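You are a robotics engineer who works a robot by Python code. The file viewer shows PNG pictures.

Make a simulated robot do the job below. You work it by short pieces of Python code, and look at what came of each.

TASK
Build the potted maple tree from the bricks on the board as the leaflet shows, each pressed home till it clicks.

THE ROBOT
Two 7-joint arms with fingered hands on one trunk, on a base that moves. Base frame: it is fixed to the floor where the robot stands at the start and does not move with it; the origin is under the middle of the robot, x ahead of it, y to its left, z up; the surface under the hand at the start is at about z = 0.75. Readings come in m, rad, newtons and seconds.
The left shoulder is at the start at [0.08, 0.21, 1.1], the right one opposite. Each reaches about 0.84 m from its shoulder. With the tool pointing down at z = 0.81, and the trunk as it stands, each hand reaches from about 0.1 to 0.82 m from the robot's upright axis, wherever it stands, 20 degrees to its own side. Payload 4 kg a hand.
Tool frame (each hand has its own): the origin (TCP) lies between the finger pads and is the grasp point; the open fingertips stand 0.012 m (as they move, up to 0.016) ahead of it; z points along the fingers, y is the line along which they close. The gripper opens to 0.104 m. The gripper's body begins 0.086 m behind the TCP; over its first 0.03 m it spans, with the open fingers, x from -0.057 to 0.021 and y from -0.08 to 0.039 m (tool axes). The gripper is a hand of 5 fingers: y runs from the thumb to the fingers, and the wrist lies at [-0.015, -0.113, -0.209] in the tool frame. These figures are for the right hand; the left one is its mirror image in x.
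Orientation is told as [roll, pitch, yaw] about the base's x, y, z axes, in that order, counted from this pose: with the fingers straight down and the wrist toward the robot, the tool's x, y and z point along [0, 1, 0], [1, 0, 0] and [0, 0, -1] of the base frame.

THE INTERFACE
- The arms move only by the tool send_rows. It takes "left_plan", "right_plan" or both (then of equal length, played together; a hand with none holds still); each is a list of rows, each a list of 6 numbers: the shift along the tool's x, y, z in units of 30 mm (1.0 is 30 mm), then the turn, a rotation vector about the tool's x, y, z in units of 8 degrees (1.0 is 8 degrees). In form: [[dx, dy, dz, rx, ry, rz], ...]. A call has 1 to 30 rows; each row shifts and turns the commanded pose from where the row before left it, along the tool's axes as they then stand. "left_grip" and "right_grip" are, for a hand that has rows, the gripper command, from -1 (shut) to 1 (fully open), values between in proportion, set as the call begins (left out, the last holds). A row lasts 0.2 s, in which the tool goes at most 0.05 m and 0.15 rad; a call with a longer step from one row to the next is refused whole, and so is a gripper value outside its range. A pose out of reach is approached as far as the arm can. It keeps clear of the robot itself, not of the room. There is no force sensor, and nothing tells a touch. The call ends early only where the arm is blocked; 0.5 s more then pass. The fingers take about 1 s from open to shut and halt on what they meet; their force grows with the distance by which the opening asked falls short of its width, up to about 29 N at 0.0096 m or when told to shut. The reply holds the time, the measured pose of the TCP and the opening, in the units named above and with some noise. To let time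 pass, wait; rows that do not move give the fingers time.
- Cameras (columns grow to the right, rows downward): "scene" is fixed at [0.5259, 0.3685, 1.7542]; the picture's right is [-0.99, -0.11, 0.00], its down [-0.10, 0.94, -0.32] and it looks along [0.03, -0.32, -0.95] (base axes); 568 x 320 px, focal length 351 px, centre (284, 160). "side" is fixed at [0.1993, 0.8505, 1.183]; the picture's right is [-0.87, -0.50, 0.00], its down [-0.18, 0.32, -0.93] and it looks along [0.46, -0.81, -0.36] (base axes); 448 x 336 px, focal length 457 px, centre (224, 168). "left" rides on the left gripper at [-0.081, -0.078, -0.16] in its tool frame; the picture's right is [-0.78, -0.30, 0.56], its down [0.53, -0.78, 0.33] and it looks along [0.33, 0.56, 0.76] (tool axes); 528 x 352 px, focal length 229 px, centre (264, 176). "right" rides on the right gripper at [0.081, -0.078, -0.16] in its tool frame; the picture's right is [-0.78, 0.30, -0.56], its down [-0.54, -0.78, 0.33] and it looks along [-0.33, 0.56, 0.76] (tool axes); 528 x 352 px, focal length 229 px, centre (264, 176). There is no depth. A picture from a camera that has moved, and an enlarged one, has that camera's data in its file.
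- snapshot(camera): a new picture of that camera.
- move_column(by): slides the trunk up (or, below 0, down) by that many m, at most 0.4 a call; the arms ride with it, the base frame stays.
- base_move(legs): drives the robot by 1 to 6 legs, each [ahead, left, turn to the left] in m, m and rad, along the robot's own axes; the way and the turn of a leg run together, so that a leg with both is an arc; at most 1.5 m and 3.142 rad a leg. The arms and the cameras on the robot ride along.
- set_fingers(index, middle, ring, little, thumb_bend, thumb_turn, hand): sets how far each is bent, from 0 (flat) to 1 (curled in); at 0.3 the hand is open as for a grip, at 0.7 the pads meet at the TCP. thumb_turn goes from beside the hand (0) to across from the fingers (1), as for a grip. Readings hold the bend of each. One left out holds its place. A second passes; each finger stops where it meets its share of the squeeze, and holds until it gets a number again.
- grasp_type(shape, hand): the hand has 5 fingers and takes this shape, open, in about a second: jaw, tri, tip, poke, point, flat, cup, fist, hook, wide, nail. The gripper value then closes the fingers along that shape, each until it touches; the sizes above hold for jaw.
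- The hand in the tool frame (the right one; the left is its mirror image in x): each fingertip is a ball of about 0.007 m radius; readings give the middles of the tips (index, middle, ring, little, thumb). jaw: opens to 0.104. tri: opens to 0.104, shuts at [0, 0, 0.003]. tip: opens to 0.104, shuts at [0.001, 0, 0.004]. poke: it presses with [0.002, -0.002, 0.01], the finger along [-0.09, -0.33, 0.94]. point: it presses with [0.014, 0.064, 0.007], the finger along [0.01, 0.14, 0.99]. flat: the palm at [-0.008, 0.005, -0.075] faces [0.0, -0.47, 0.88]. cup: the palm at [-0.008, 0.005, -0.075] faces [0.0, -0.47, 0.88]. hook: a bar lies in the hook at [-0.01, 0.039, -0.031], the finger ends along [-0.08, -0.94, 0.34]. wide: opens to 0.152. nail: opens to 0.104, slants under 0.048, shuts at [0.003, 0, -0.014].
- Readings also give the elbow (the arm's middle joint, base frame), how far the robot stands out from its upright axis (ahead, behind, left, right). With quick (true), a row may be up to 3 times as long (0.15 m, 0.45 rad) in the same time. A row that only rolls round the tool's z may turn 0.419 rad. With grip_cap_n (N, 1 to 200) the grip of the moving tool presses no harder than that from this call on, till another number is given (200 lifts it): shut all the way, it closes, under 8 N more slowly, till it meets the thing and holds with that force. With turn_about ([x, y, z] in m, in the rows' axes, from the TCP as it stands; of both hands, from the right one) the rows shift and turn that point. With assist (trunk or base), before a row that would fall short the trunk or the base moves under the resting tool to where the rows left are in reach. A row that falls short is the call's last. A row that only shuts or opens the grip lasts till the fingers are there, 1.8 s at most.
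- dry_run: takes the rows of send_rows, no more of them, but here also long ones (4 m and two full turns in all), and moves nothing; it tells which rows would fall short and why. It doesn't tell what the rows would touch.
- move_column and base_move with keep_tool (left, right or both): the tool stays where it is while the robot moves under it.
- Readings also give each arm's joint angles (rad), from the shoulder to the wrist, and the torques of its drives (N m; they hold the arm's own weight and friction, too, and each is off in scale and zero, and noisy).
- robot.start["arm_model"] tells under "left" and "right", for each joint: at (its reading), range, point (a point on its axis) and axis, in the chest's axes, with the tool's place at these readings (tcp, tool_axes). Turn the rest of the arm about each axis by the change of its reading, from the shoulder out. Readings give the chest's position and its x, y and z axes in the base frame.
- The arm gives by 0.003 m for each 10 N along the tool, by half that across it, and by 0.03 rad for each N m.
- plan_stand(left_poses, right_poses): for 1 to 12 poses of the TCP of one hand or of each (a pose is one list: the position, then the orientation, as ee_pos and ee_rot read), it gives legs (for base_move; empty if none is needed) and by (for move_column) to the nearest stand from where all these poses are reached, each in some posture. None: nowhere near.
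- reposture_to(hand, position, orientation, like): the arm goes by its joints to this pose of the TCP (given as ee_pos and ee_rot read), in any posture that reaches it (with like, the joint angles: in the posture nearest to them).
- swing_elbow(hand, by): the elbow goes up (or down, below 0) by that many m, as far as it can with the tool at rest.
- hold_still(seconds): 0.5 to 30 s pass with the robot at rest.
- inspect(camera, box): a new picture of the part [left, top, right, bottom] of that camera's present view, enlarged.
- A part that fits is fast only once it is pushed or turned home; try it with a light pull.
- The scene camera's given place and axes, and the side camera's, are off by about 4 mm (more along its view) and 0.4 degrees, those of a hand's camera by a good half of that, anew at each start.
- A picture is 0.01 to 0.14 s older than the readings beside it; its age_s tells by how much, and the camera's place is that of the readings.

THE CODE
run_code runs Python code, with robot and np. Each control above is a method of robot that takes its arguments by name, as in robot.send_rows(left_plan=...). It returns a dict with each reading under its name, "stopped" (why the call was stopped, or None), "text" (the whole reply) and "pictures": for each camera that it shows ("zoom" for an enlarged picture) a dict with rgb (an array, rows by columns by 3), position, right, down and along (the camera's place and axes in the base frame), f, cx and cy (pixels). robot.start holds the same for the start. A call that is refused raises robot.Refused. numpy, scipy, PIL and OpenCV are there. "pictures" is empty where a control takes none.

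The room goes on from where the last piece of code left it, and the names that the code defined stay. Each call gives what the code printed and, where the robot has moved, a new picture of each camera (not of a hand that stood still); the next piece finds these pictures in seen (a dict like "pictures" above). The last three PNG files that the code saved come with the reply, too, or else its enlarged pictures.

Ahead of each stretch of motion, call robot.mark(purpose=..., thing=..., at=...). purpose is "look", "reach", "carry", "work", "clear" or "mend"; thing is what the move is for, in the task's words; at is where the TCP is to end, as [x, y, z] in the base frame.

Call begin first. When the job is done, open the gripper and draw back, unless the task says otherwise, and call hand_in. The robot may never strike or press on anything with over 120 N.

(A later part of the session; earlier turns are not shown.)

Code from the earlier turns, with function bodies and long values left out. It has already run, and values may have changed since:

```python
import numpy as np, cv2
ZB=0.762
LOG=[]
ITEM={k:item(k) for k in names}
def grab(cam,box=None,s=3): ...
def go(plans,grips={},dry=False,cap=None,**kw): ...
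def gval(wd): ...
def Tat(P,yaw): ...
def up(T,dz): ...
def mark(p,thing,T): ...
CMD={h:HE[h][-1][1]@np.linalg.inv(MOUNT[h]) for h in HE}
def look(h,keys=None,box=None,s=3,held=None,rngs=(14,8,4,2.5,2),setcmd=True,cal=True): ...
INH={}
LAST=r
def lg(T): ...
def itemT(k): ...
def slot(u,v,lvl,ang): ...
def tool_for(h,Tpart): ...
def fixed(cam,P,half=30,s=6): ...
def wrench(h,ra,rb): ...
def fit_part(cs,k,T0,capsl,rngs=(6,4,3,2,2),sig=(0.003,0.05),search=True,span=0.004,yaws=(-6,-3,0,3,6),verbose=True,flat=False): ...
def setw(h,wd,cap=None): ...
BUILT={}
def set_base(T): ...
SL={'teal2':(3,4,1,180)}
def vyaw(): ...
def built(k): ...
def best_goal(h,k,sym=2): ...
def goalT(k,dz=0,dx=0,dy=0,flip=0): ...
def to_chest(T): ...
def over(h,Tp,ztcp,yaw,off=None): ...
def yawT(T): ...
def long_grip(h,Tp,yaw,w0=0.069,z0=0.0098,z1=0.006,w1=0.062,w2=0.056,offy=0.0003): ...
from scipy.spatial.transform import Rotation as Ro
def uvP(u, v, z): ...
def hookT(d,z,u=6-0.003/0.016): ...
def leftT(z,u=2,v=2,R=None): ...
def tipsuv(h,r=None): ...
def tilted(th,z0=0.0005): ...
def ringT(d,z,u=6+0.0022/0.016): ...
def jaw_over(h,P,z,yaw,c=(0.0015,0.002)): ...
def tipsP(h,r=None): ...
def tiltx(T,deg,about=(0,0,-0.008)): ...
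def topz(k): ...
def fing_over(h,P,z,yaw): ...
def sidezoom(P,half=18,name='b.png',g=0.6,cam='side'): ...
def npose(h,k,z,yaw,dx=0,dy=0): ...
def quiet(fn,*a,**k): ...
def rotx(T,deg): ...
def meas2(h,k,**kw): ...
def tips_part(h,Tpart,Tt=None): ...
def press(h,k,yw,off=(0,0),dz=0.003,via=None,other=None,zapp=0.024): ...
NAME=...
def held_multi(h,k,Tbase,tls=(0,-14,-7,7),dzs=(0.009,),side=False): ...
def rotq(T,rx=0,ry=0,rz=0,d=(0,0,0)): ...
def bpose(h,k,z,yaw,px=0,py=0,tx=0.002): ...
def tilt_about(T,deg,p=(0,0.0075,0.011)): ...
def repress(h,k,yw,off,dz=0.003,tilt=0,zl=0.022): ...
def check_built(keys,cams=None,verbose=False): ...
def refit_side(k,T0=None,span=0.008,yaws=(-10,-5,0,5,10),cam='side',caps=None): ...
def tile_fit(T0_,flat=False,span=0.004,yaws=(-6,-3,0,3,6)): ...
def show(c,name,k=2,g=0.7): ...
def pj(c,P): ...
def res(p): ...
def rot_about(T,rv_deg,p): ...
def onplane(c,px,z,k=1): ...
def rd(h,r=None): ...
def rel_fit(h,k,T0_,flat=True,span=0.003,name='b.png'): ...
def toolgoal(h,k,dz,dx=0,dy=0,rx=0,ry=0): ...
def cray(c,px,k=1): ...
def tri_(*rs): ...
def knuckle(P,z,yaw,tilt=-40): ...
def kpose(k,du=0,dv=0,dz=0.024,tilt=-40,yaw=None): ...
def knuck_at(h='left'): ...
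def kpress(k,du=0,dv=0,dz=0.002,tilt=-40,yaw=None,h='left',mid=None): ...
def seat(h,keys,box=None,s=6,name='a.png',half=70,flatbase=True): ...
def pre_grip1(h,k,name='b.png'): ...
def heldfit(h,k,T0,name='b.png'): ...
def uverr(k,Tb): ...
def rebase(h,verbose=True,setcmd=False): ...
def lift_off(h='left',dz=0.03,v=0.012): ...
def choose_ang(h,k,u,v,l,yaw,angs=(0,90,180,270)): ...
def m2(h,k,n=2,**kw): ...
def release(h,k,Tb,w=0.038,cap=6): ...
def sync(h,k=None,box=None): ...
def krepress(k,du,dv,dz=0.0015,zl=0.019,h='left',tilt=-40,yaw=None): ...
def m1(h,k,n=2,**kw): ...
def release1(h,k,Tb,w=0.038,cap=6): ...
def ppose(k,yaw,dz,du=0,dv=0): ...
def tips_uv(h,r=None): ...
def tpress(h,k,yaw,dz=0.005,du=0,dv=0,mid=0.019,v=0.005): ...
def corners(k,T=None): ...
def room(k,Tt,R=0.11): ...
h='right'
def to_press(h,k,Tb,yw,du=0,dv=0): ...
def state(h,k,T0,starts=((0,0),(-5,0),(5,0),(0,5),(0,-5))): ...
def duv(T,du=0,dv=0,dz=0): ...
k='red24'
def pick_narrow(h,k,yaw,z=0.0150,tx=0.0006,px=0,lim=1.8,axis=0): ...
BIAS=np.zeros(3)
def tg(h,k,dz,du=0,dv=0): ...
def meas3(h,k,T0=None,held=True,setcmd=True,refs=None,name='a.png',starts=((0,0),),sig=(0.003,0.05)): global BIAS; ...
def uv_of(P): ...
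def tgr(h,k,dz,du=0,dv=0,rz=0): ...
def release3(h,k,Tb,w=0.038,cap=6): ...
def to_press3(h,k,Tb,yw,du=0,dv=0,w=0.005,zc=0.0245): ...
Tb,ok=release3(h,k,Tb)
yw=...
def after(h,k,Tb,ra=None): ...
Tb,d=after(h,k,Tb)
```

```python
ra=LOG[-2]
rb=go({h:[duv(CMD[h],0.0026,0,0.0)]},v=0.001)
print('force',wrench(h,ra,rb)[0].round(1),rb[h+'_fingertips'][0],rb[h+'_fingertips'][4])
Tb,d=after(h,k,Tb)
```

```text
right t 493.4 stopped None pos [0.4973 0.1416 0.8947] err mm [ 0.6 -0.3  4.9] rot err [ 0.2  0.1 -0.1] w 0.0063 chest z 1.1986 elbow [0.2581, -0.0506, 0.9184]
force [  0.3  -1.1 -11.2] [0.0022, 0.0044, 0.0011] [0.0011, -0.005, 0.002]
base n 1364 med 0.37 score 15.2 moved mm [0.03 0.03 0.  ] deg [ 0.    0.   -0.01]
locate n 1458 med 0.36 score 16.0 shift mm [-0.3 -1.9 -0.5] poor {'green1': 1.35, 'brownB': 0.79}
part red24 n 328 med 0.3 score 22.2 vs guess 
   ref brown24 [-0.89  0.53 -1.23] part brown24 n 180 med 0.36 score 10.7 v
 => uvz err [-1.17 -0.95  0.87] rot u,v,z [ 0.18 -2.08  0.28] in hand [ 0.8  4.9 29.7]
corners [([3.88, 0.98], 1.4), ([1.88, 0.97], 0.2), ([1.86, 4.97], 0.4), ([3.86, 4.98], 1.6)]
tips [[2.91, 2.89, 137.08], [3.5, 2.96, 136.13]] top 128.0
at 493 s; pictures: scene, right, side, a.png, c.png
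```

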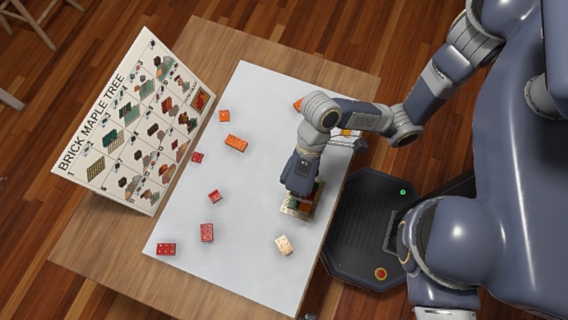

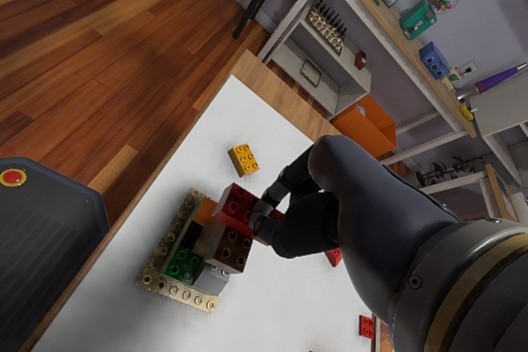

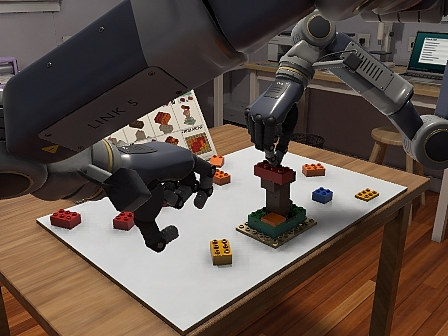

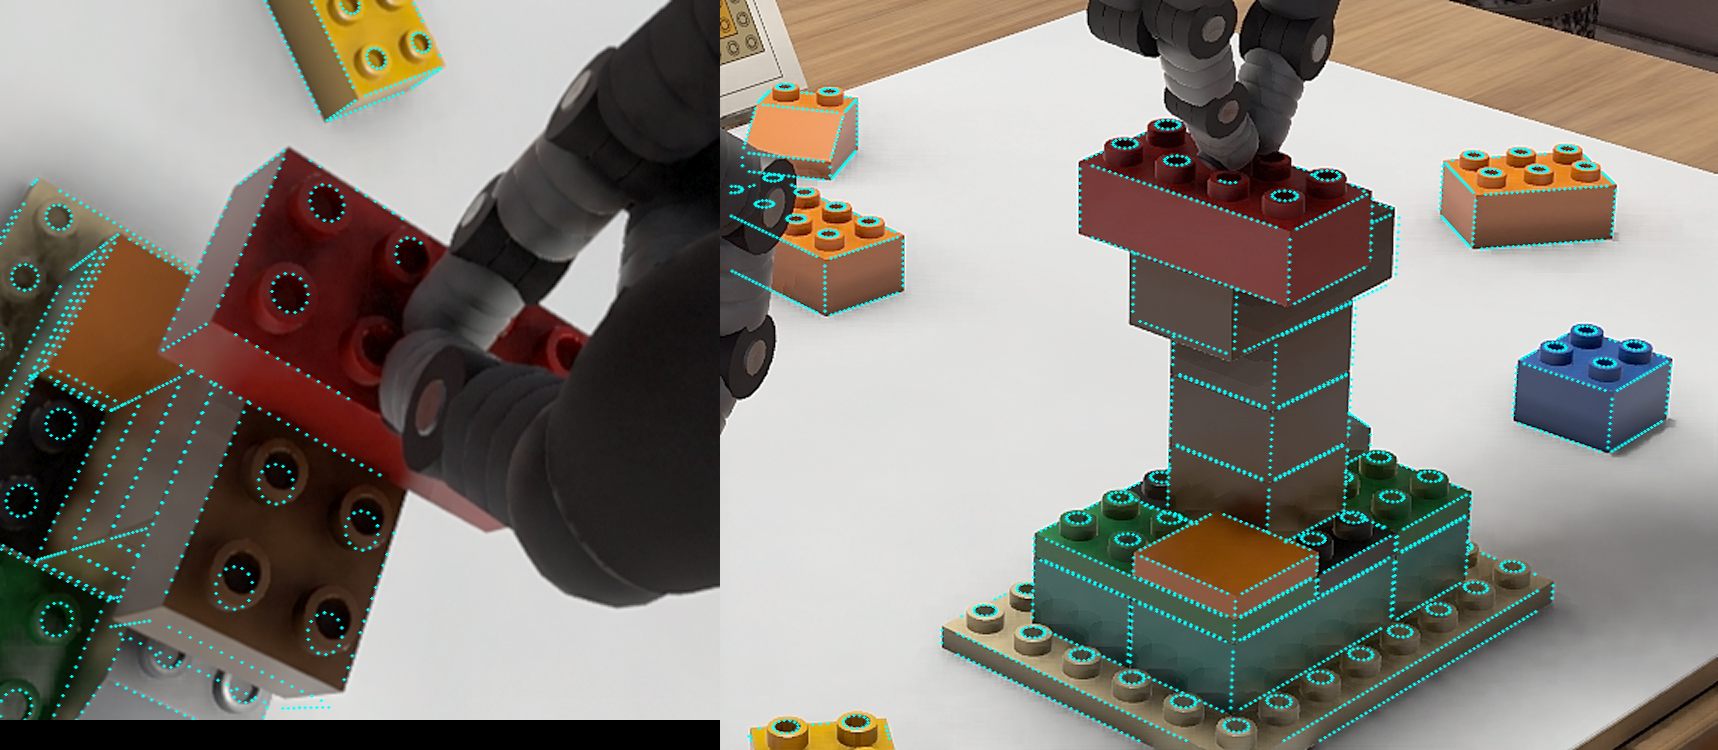

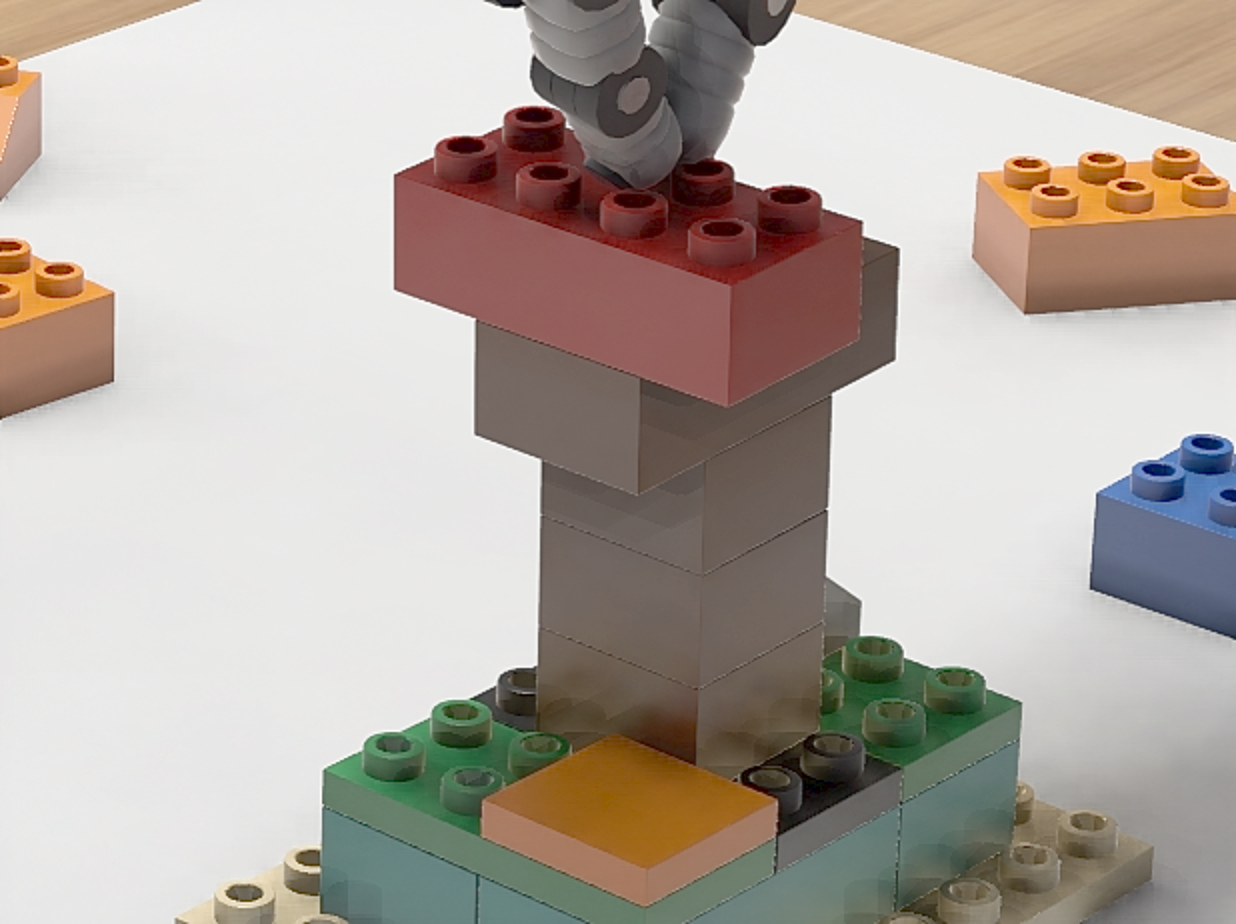

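```python
mark('clear',NAME[k],up(CMD[h],0.025))
r=go({h:[duv(CMD[h],0.0005,0,0.008),duv(CMD[h],0.0005,0,0.022)]},v=0.006,blend=0.002)
print(r[h+'_fingertips'][0],r[h+'_fingertips'][4])
Tb,d=after(h,k,Tb)
c=grab('right',[150,185,270,305],6); show(c,'b.png',1,0.5)
```

```text
right t 494.9 stopped None pos [0.4973 0.1425 0.911 ] err mm [ 0.7  1.1 -0.8] rot err [-0.   0.3 -0. ] w 0.0049 chest z 1.1983 elbow [0.2662, -0.0392, 0.9198]
[0.0008, 0.0097, 0.0034] [-0.0007, -0.01, 0.0033]
base n 1357 med 0.39 score 15.0 moved mm [-0.05  0.1   0.  ] deg [ 0.    0.   -0.12]
locate n 1483 med 0.37 score 16.1 shift mm [-0.1 -2.7 -0.4] poor {'green1': 1.54}
part red24 n 405 med 0.34 score 21.9 vs guess
   ref brown24 [-1.    0.4  -1.11] part brown24 n 166 med 0.43 score 12.6 v
 => uvz err [-0.82 -0.72  0.85] rot u,v,z [ 0.19 -2.    0.43] in hand [ 1.1  5.2 45.5]
corners [([3.9, 0.99], 1.3), ([1.9, 0.97], 0.2), ([1.87, 4.97], 0.4), ([3.87, 4.99], 1.5)]
tips [[2.61, 3.01, 150.67], [3.85, 3.1, 150.7]] top 128.0
b.png (720, 720, 3) 1
at 495 s; pictures: scene, right, side, a.png, c.png, b.png
```

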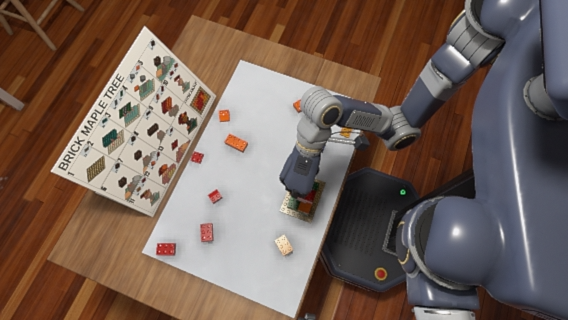

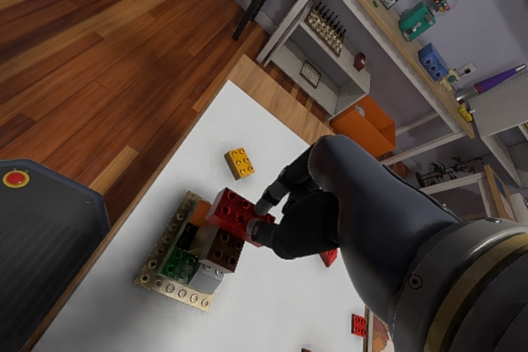

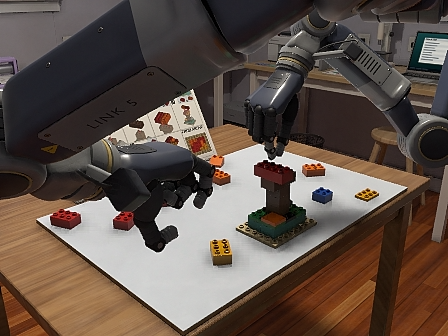

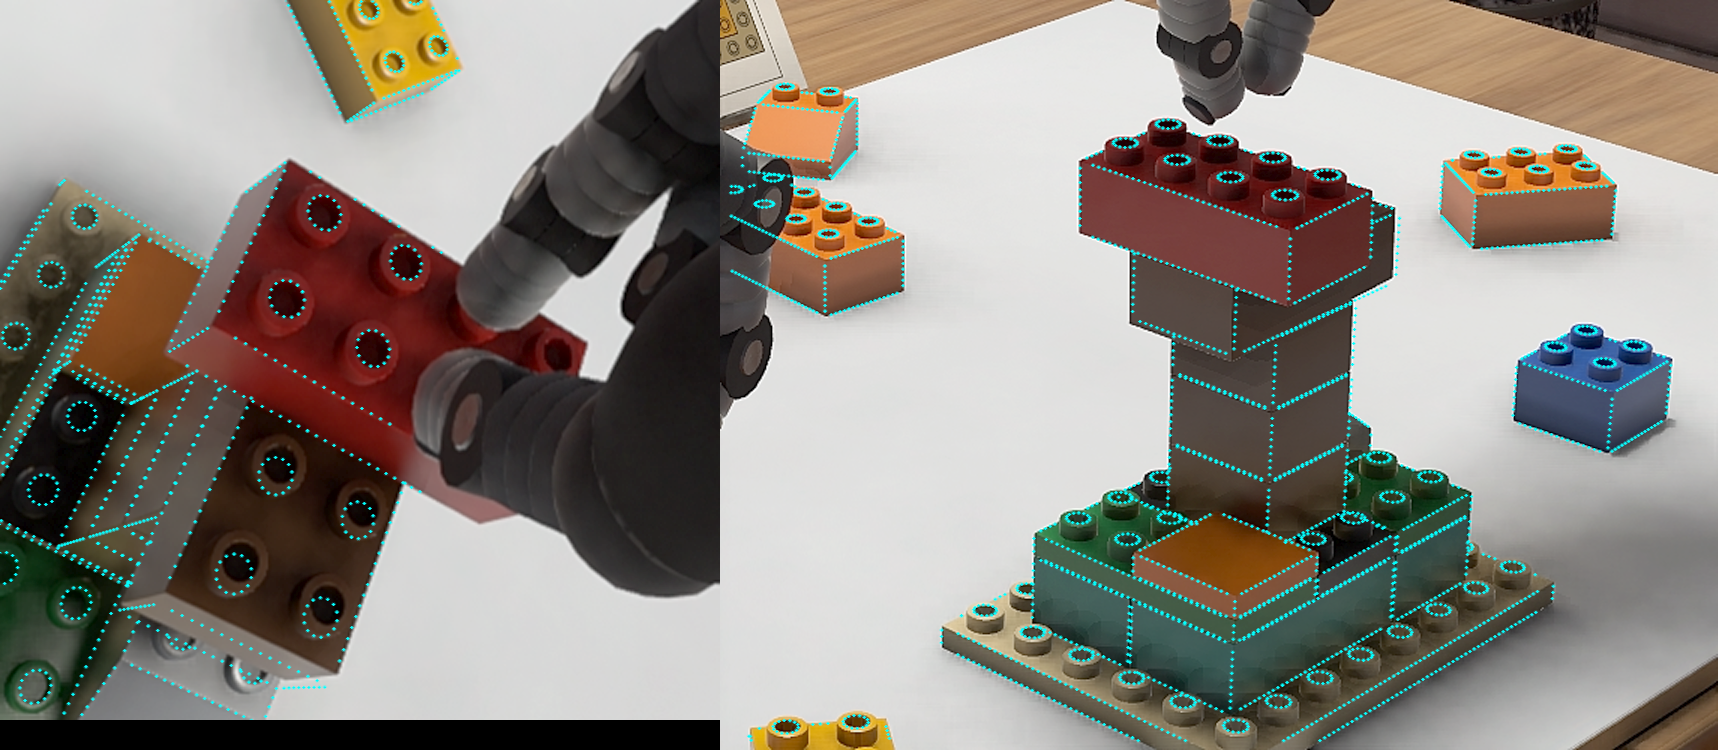

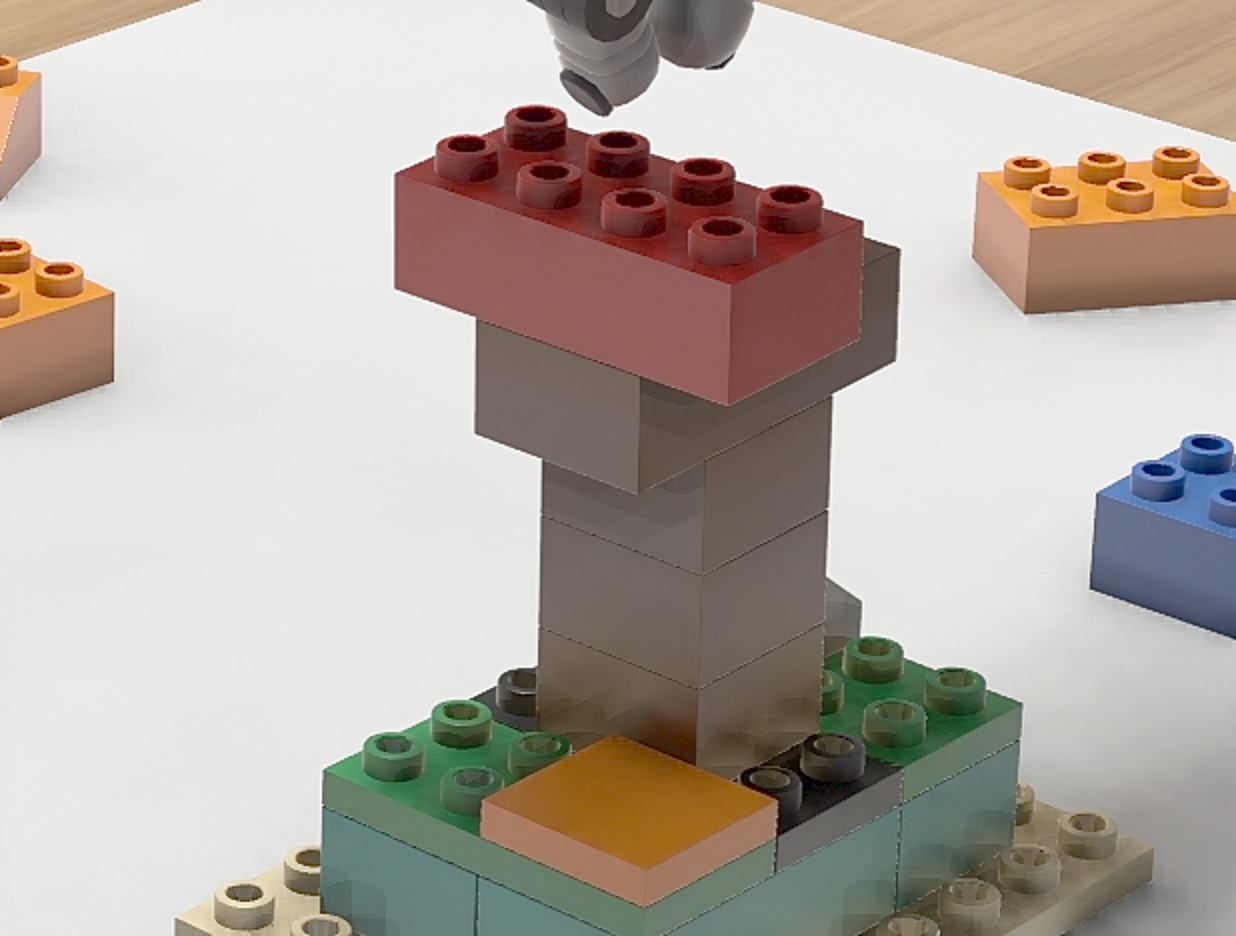

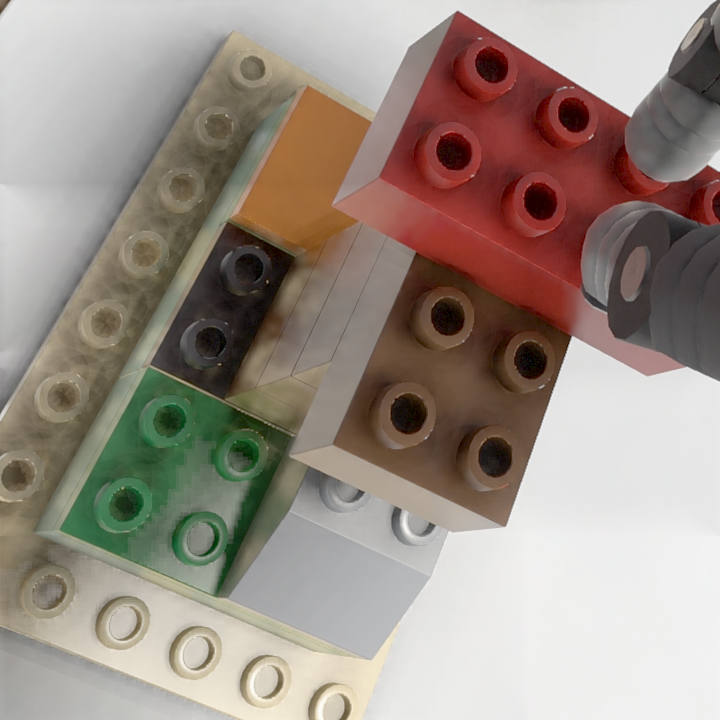

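```python
sidezoom(uvP(4.3,2,0.040),half=16,name='c.png',g=0.4)
sidezoom(uvP(4.3,2,0.095),half=20,name='a.png',g=0.45)
c=grab('right',[178,232,222,272],6); show(c,'b.png',4,0.45)
cs=fixed('side',uvP(4,3,0.07),56,6)
B=slot(0,0,0,0)
for j in ['brownA','brownB','brownC','brown24','red24']:
    Tr,s4=quiet(fit_part,[cs],j,goalT(j),[[]],search=False,rngs=(8,6,4,3,2,2),sig=(0.002,0.05))
    b=(Tr[:3,3]-goalT(j)[:3,3])@B[:3,:3]*1e3; rv=np.degrees(Ro.from_matrix(Tr[:3,:3]@goalT(j)[:3,:3].T).as_rotvec())@B[:3,:3]
    print(j,b.round(2),rv.round(2),s4.strip()[:44])
```

```text
b.png (240, 264, 3) 4
brownA [-1.74 -1.54  1.45] [-0.33 -0.53 -0.14] part brownA n 74 med 0.23 score 13.8 vs gues
brownB [-1.43 -0.89  0.83] [-0.56 -0.68  0.12] part brownB n 91 med 0.2 score 11.0 vs guess
brownC [-1.14 -0.39  0.41] [-0.48 -1.55  0.02] part brownC n 71 med 0.13 score 11.9 vs gues
brown24 [-1.78 -0.36  0.53] [ 0.79 -2.17  0.3 ] part brown24 n 99 med 0.14 score 17.7 vs gue
red24 [-4.5  -2.22  1.02] [ 0.03 -1.95  0.21] part red24 n 249 med 0.22 score 22.8 vs gues
at 495 s; pictures: c.png, a.png, b.png
```

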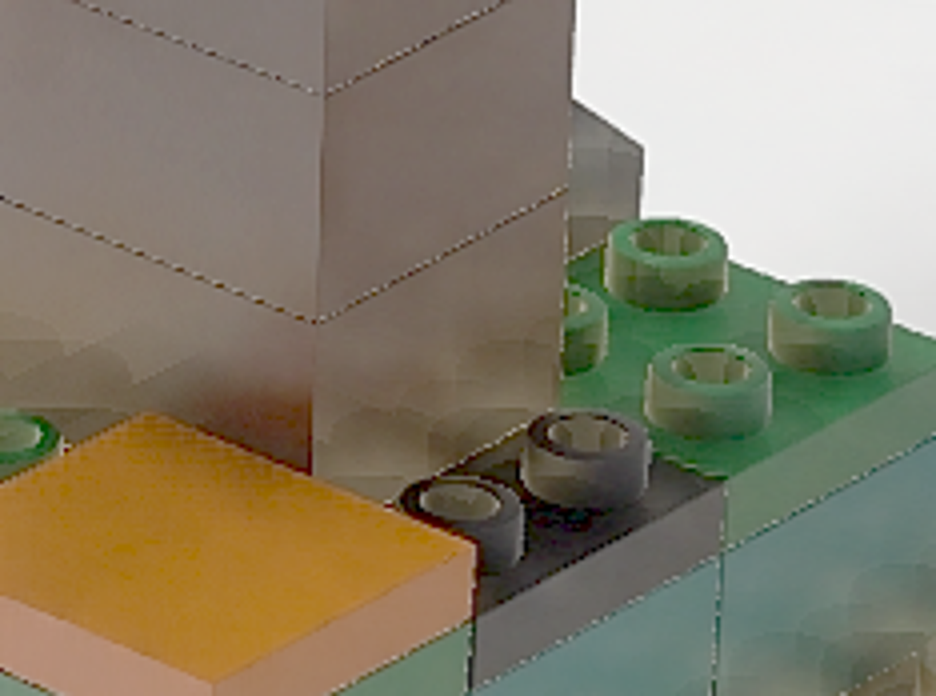

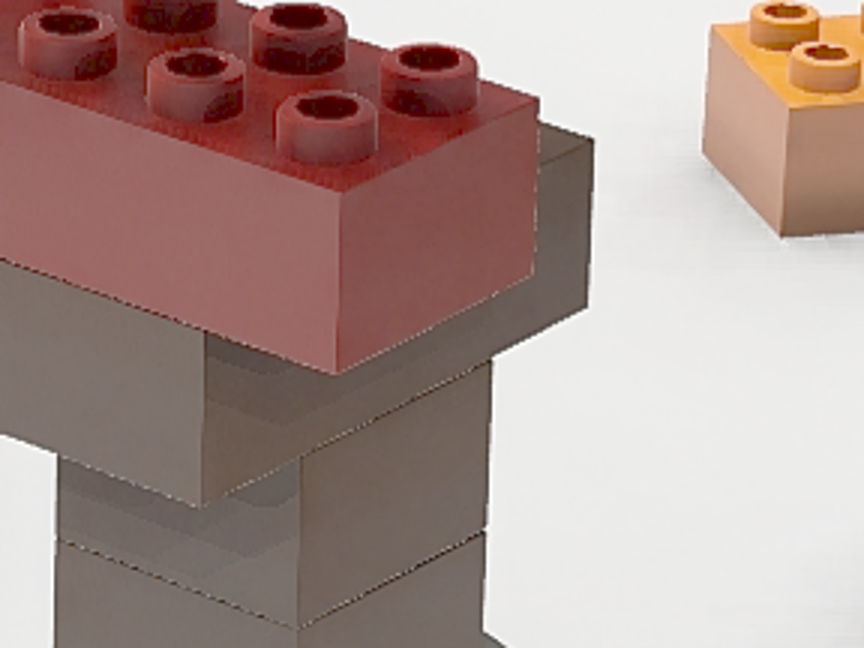

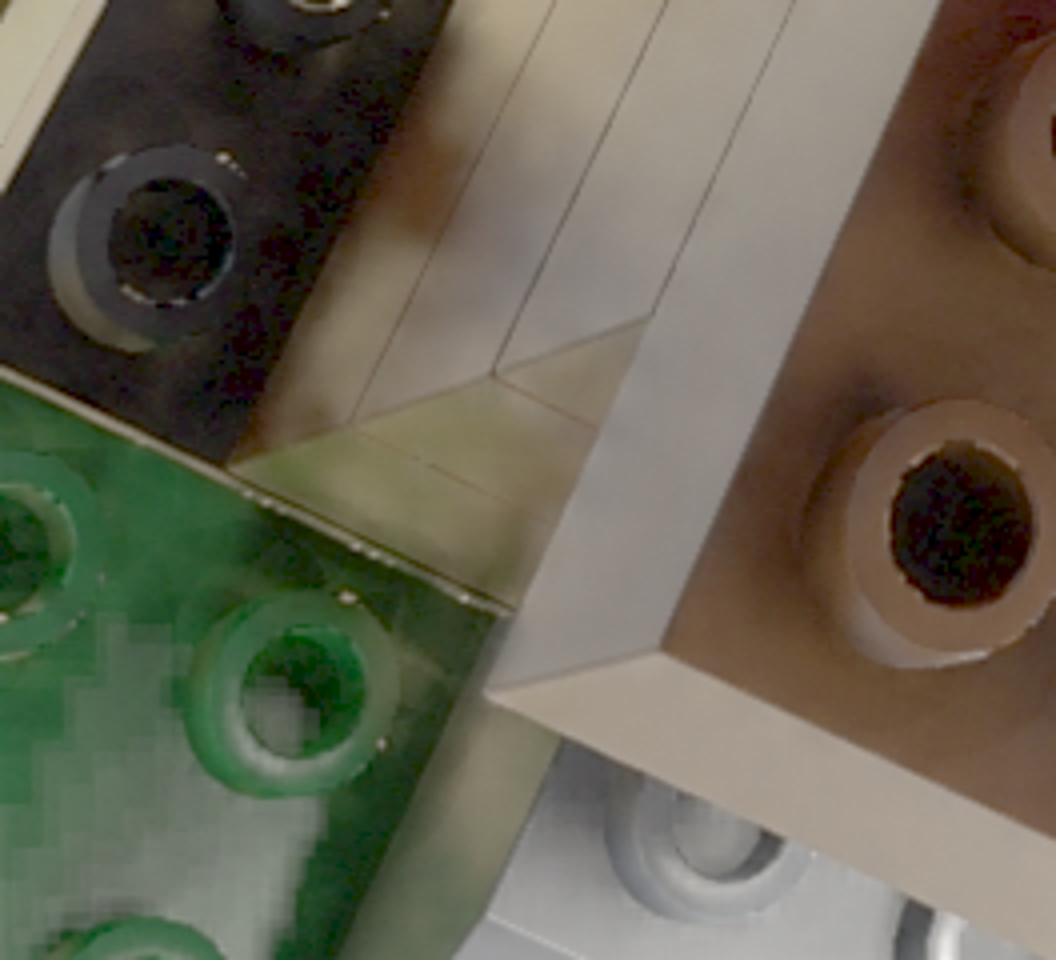

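```python
built('red24')
def lean_about(deg,u,lvl):
    B=slot(0,0,0,0); p=slot(u,3,lvl,0)[:3,3]; R_=Ro.from_rotvec(np.radians(deg)*B[:3,1]).as_matrix()
    Q=np.eye(4); Q[:3,:3]=R_; Q[:3,3]=p-R_@p; return Q
Bp=itemT('base'); L1=lean_about(-0.4,3,5); L2=L1@lean_about(-0.9,3,11); L3=L2@lean_about(-0.7,3,14)
for j,L_ in (('brownA',L1),('brownB',L1),('brownC',L2),('brown24',L3),('red24',L3)):
    BUILT[j]=np.linalg.inv(Bp)@L_@slot(*SL[j])
set_base(Bp); LEAN=np.linalg.inv(Bp)@L3@Bp
def goalT(k,dz=0,dx=0,dy=0,flip=0):
    T=slot(*SL[k]).copy()
    if SL[k][2]>=14:
        Bp=itemT('base'); T=Bp@LEAN@np.linalg.inv(Bp)@T
    T[:3,3]+=T[:3,0]*dx+T[:3,1]*dy; T[2,3]+=dz
    return T
print(uv_of(goalT('red24')[:3,3]),uv_of(Tb[:3,3]))
k='orange24'
Tq=bpose(h,k,ZB+0.0140,-21,tx=0.0006); room(k,Tq)
wp=[up(CMD[h],0.015),Tat([0.60,0.07,CMD[h][2,3]+0.012],30),up(Tq,0.075),up(Tq,0.032)]
print(quiet(go,{h:wp},dry=True)[0].split('\n')[0])
mark('reach',NAME[k],Tq)
r=go({h:wp},grips={h:gval(0.071)},cap=6,v=0.035)
Tp=pre_grip1(h,k)
print(r[h+'_fingertips'],r[h+'_bend'])
sidezoom(CMD[h][:3,3],half=30,name='c.png',g=0.5)
```

```text
[  2.9141   3.     108.7824] [  2.8864   2.9804 108.5363]
redplate [[105.0, 64.0], [111.0, 96.0], [80.0, 101.0], [74.0, 70.0]]
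oslope [[-57.0, 56.0], [-39.0, 83.0], [-66.0, 100.0], [-84.0, 74.0]]
every row is in reach
right t 498.8 stopped None pos [ 0.7096 -0.013   0.8008] err mm [ 1.4 -0.5 -1.5] rot err [0.  0.4 0.1] w 0.0728 chest z 1.1984 elbow [0.3052, -0.0243, 0.9404]
locate n 255 med 0.23 score 20.4 shift mm [ 4.6  2.1 -0.4] poor {'oslope': 1.23}
 tool by vision [ 0.7093 -0.0129  0.801 ] [ -0.25   0.48 -20.81] vs cmd mm [ 1.13 -0.38 -1.22] [-0.06  0.54  0.19]
 part orange24 n 218 med 0.17 score 23.6 vs guess mm [ 0.17 -0.36  0.  ] deg [ 0.   -0.    0.04] sd/px [0.04 0.03 0.  ]
 part in hand mm [ 0.5 -0.7 44.8] yaw 159.1
[[-42.8, 0.3, 40.5], [42.8, -0.3, 42.3]]
[[-0.0001, 0.0417, 0.0039], [-0.009, -0.0047, -0.0471], [-0.0248, -0.0082, -0.0546], [-0.0372, -0.0089, -0.0618], [0.0007, -0.0439, 0.0028]] [0.42, 0.93, 0.95, 0.96, 0.42, 1.0]
at 499 s; pictures: scene, right, side, b.png, c.png
```

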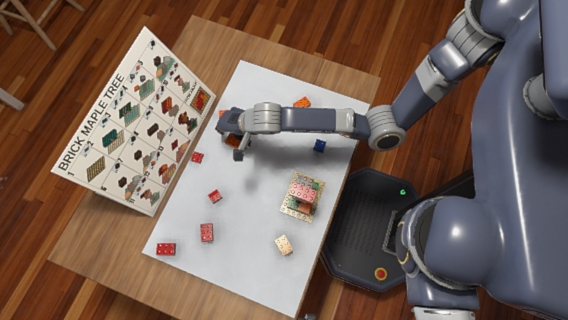

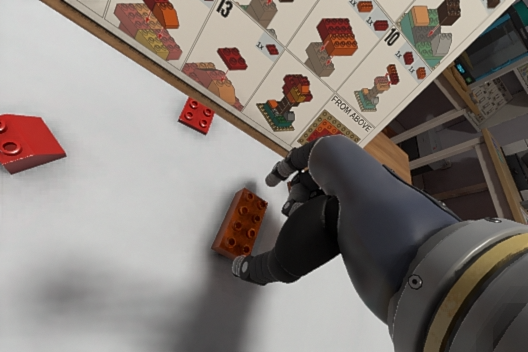

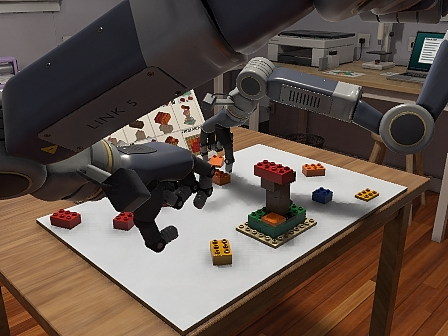

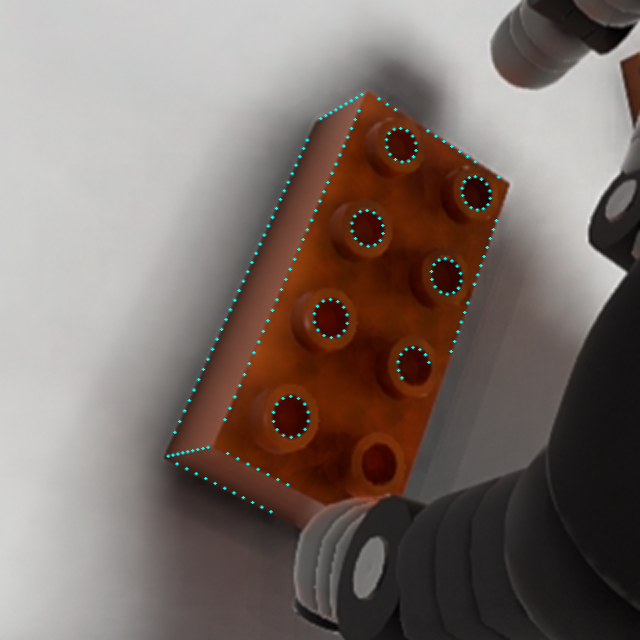

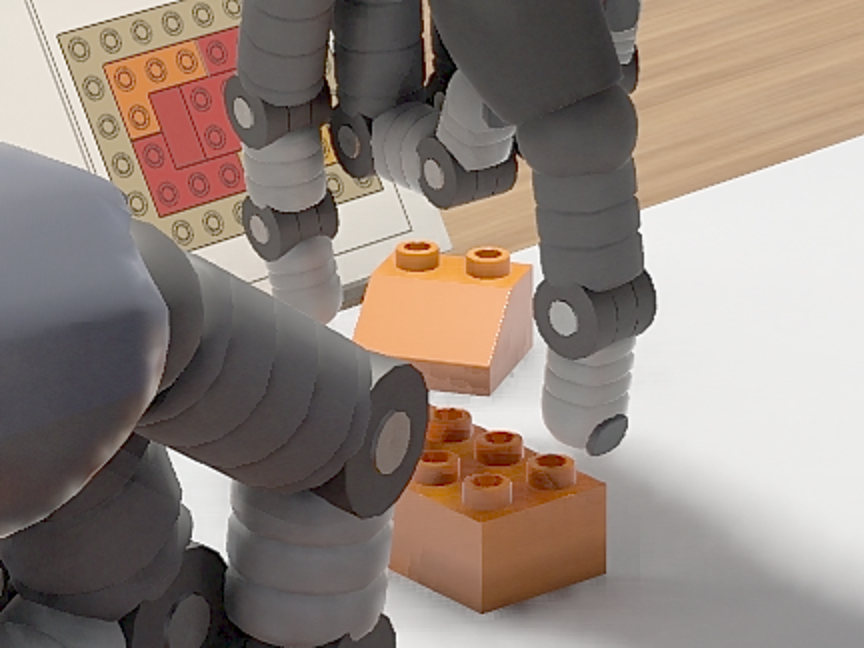

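```python
Tq=bpose(h,k,ZB+0.0130,yawT(Tp)-180,tx=0.0003)
Tq[:3,3]+=Tq[:3,1]*0.0006
r=go({h:[up(Tq,0.018),Tq]},v=0.012)
cf,s_=quiet(look,h,keys=[j for j in ITEM if j!='base' and j not in BUILT],cal=False)
tp_=tips_part(h,itemT(k))[[0,4]]; print(tp_.round(1).tolist())
if abs(tp_[:,1].mean())<1.8 and abs(tp_[:,0].mean())<2.5:
    r=setw(h,0.057,6)
    Tb=heldfit(h,k,itemT(k))
    choose_ang(h,k,5,3,17,-15,(90,270))
```

```text
right t 500.4 stopped None pos [ 0.708  -0.012   0.7689] err mm [-1.   0.8 -0.4] rot err [ 0.1 -0.1 -0.3] w 0.0728 chest z 1.1984 elbow [0.2976, -0.0343, 0.9344]
[[-41.9, 0.5, 9.3], [43.7, -0.8, 10.5]]
right t 501.7 stopped None pos [ 0.7079 -0.0118  0.7691] err mm [-0.7  0.7 -0.4] rot err [ 0.1 -0.1  0.1] w 0.0628 chest z 1.1984 elbow [0.2976, -0.0343, 0.9344]
[[-0.0009, 0.0354, 0.0039], [-0.0091, -0.0035, -0.0512], [-0.0003, -0.0378, 0.0033]] [0.47, 0.96, 0.98, 0.99, 0.45, 1.0] [-0.58, 14.63, -0.99, 4.96, -0.28, 0.58, -0.1]
locate n 192 med 0.18 score 22.1 shift mm [2.5 2.5 0.3] poor {}
 tool by vision [ 0.7084 -0.0122  0.7697] [ -0.04  -0.04 -21.32] vs cmd mm [-0.12  0.25  0.19] [-0.04 -0.06 -0.05]
 part orange24 n 168 med 0.12 score 22.9 vs guess mm [-0.7   0.34  0.58] deg [ 0.07  0.02 -0.31] sd/px [0.13 0.22 0.36]
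 in hand [ 0.  -0.8 12.9] z-ZB 0.6 tilt [ 0.  -0.1] tips [[-36.2, 0.9, 9.0], [37.0, 0.2, 9.5]]
ang 270 tool yaw -15.3
at 502 s; pictures: scene, right, side, b.png
```

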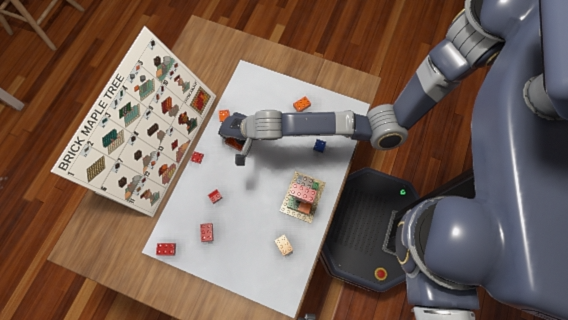

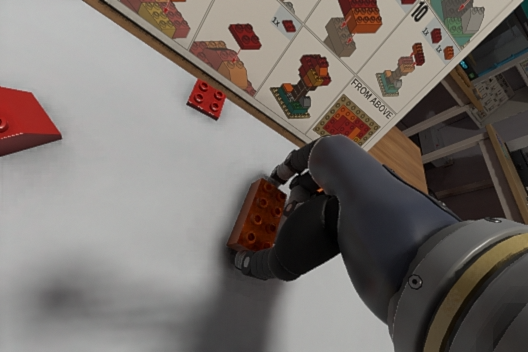

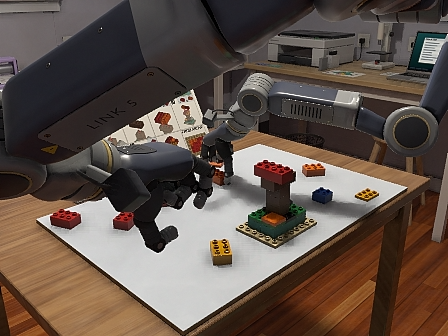

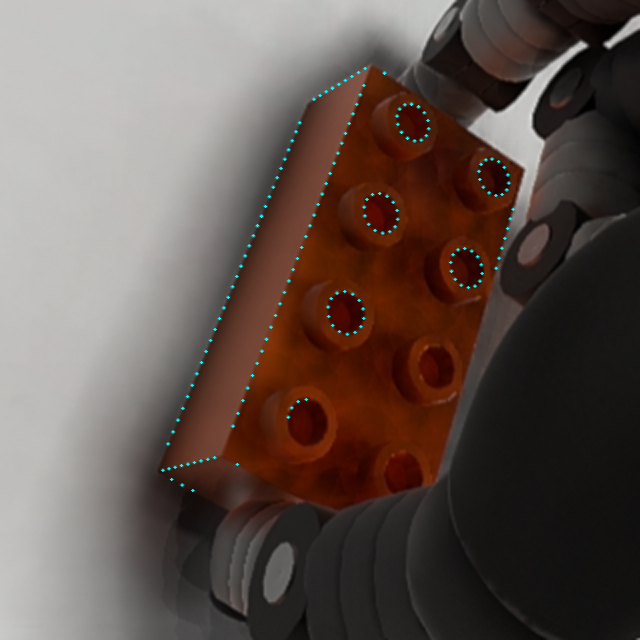

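```python
BIAS=np.zeros(3)
mark('carry',NAME[k],tg(h,k,0.003))
r=go({h:[up(CMD[h],0.010),up(CMD[h],0.03)]},v=0.009)
print(r[h+'_gripper_width'],r[h+'_fingertips'][0],r[h+'_fingertips'][4])
Tb=heldfit(h,k,CMD[h]@INH[h])
```

```text
right t 503.3 stopped None pos [ 0.707  -0.0125  0.802 ] err mm [-1.4 -0.3  2.3] rot err [0.2 0.  0.1] w 0.0604 chest z 1.1984 elbow [0.3034, -0.031, 0.9356]
0.0604 [-0.0009, 0.0354, 0.0039] [-0.0003, -0.0378, 0.0033]
locate n 259 med 0.24 score 20.1 shift mm [3.3 3.6 1.9] poor {'oslope': 1.38}
 tool by vision [ 0.7079 -0.0121  0.8013] [ -0.31   0.13 -21.31] vs cmd mm [-0.44  0.11  1.55] [-0.18  0.26  0.01]
 part orange24 n 168 med 0.14 score 21.9 vs guess mm [-0.47  0.29  1.89] deg [-0.5  -0.39  0.42] sd/px [0.12 0.21 0.34]
 in hand [ 0.2 -0.8 12.5] z-ZB 32.5 tilt [-0.4  0.4] tips [[-36.3, 1.4, 8.2], [36.9, 0.2, 9.6]]
at 503 s; pictures: scene, right, side, b.png
```

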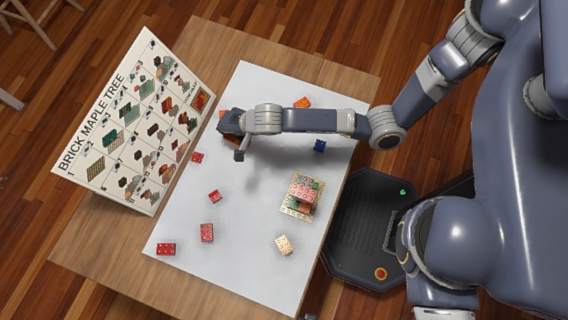

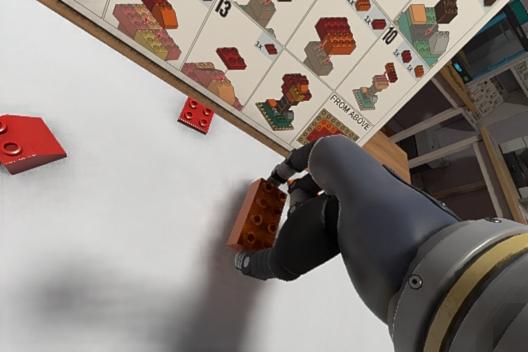

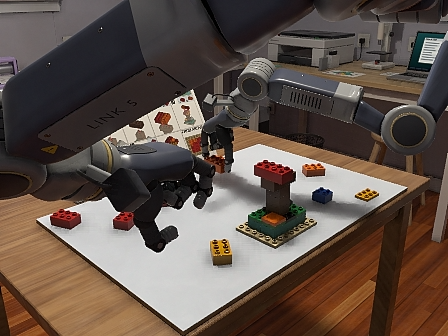

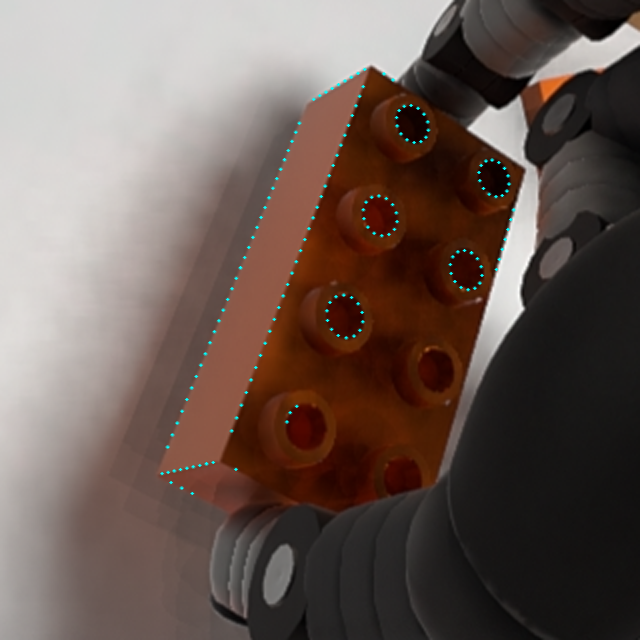

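```python
Tg=tg(h,k,0.016,0.004)
Wm=Tat([0.65,0.015,Tg[2,3]+0.015],-19)
wp=[Wm,up(tg(h,k,0.016,0.012),0.018),Tg]
print(quiet(go,{h:wp},dry=True)[0].split('\n')[0])
r=go({h:wp},v=0.028)
Tb,d=meas3(h,k)
```

```text
every row is in reach
right t 507.0 stopped None pos [0.4882 0.1106 0.8921] err mm [-0.5 -0.9 -2.6] rot err [ 0.5 -0.5  0.3] w 0.0604 chest z 1.1984 elbow [0.2135, -0.0354, 0.913]
base n 1570 med 0.44 score 16.7 moved mm [-0.02  0.17 -0.  ] deg [-0.    0.    0.06]
locate n 2308 med 0.38 score 20.3 shift mm [3.6 0.4 1. ] poor {'oslope': 0.84, 'teal2': 1.36, 'green1': 0.87, 
part orange24 n 333 med 0.19 score 22.1 vs gu
   ref brown24 [-0.55  0.01 -0.28] part brown24 n 182 med 0.32 score 16.3 v
   ref red24 [-0.19  0.14 -0.38] part red24 n 525 med 0.4 score 22.8 vs g
 => uvz err [ 6.47  0.26 13.61] rot u,v,z [0.85 0.25 0.42] in hand [-0.1 -0.4 13.1]
at 507 s; pictures: scene, right, side, a.png
```

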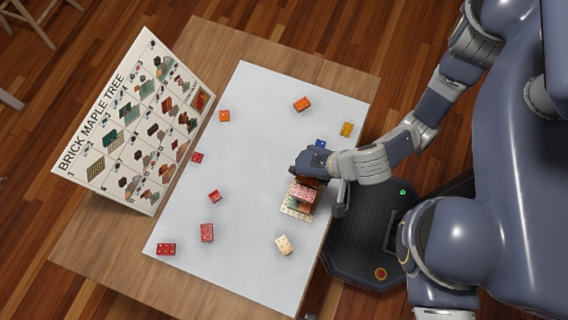

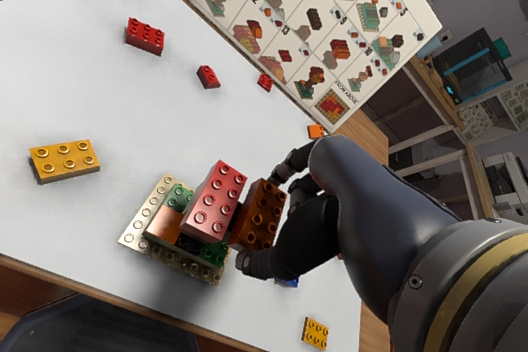

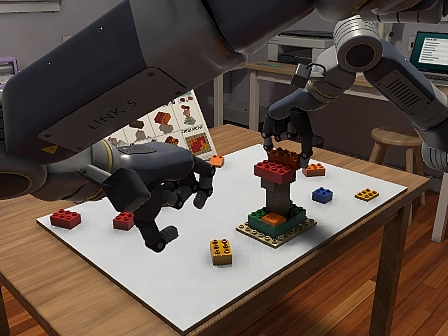

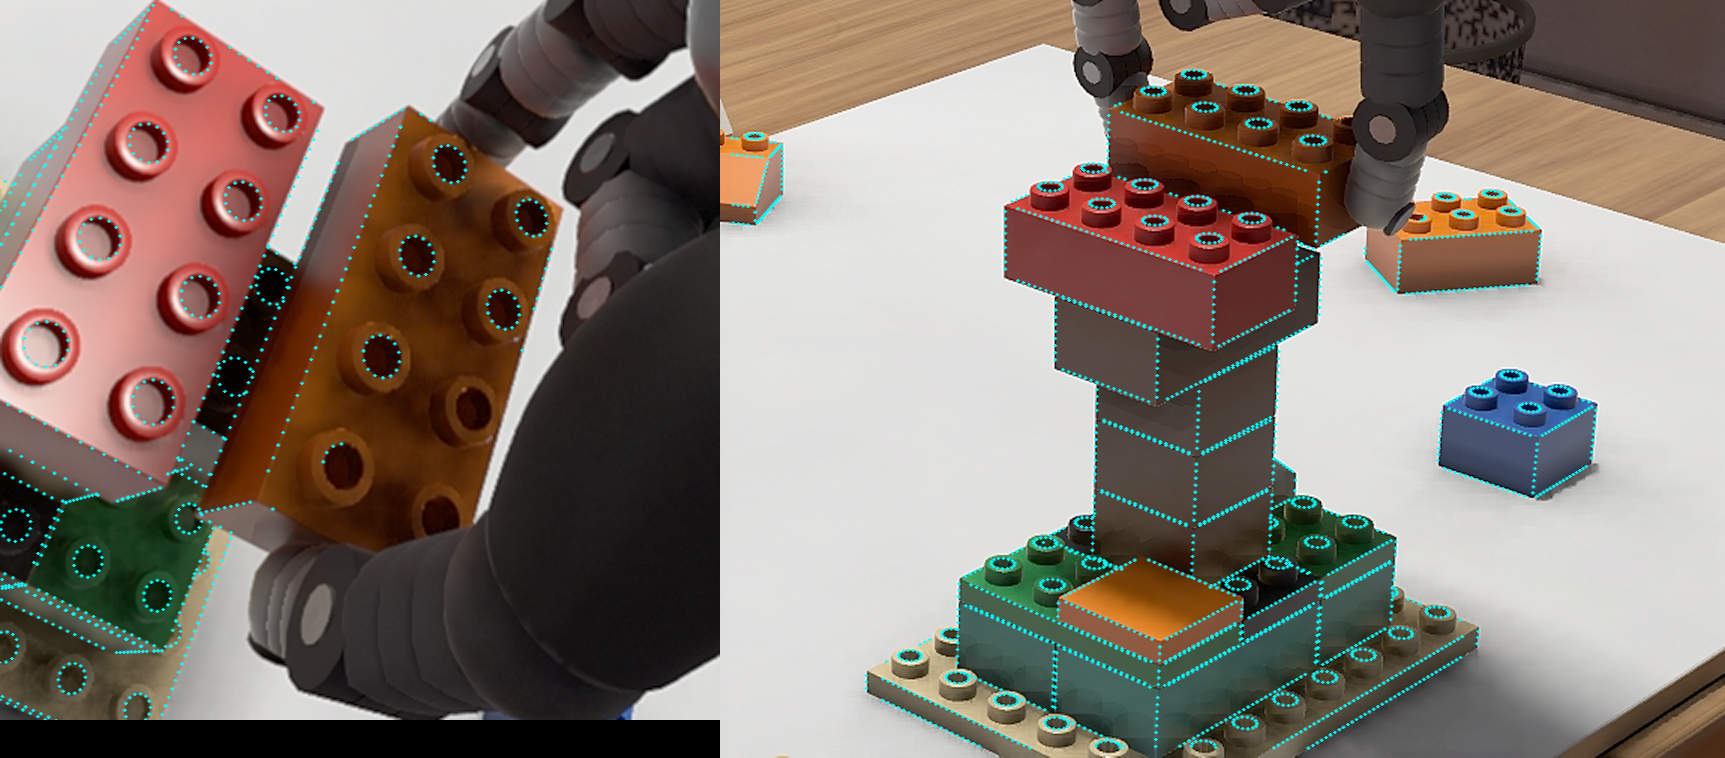

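```python
r=go({h:[tg(h,k,0.0075,0.0018)]},v=0.004)
Tb,d=meas3(h,k)
```

```text
right t 508.1 stopped None pos [0.4895 0.1146 0.8858] err mm [ 0.3  0.2 -0.6] rot err [-0.5  0.2 -0.1] w 0.0604 chest z 1.1984 elbow [0.2173, -0.0365, 0.9153]
base n 1563 med 0.44 score 16.6 moved mm [-0.    0.01 -0.  ] deg [-0.  0. -0.]
locate n 2235 med 0.38 score 20.4 shift mm [ 3.7 -0.3  1.2] poor {'oslope': 0.94, 'teal2': 1.06, 'green1': 0.7
part orange24 n 292 med 0.24 score 24.3 vs gu
   ref brown24 [-0.59 -0.1  -0.24] part brown24 n 137 med 0.3 score 16.7 vs
   ref red24 [-0.19  0.15 -0.38] part red24 n 525 med 0.4 score 22.3 vs g
 => uvz err [ 2.41 -0.32  6.34] rot u,v,z [-0.19 -0.74 -0.1 ] in hand [-0.3 -0.4 13.1]
at 508 s; pictures: scene, right, side, a.png
```

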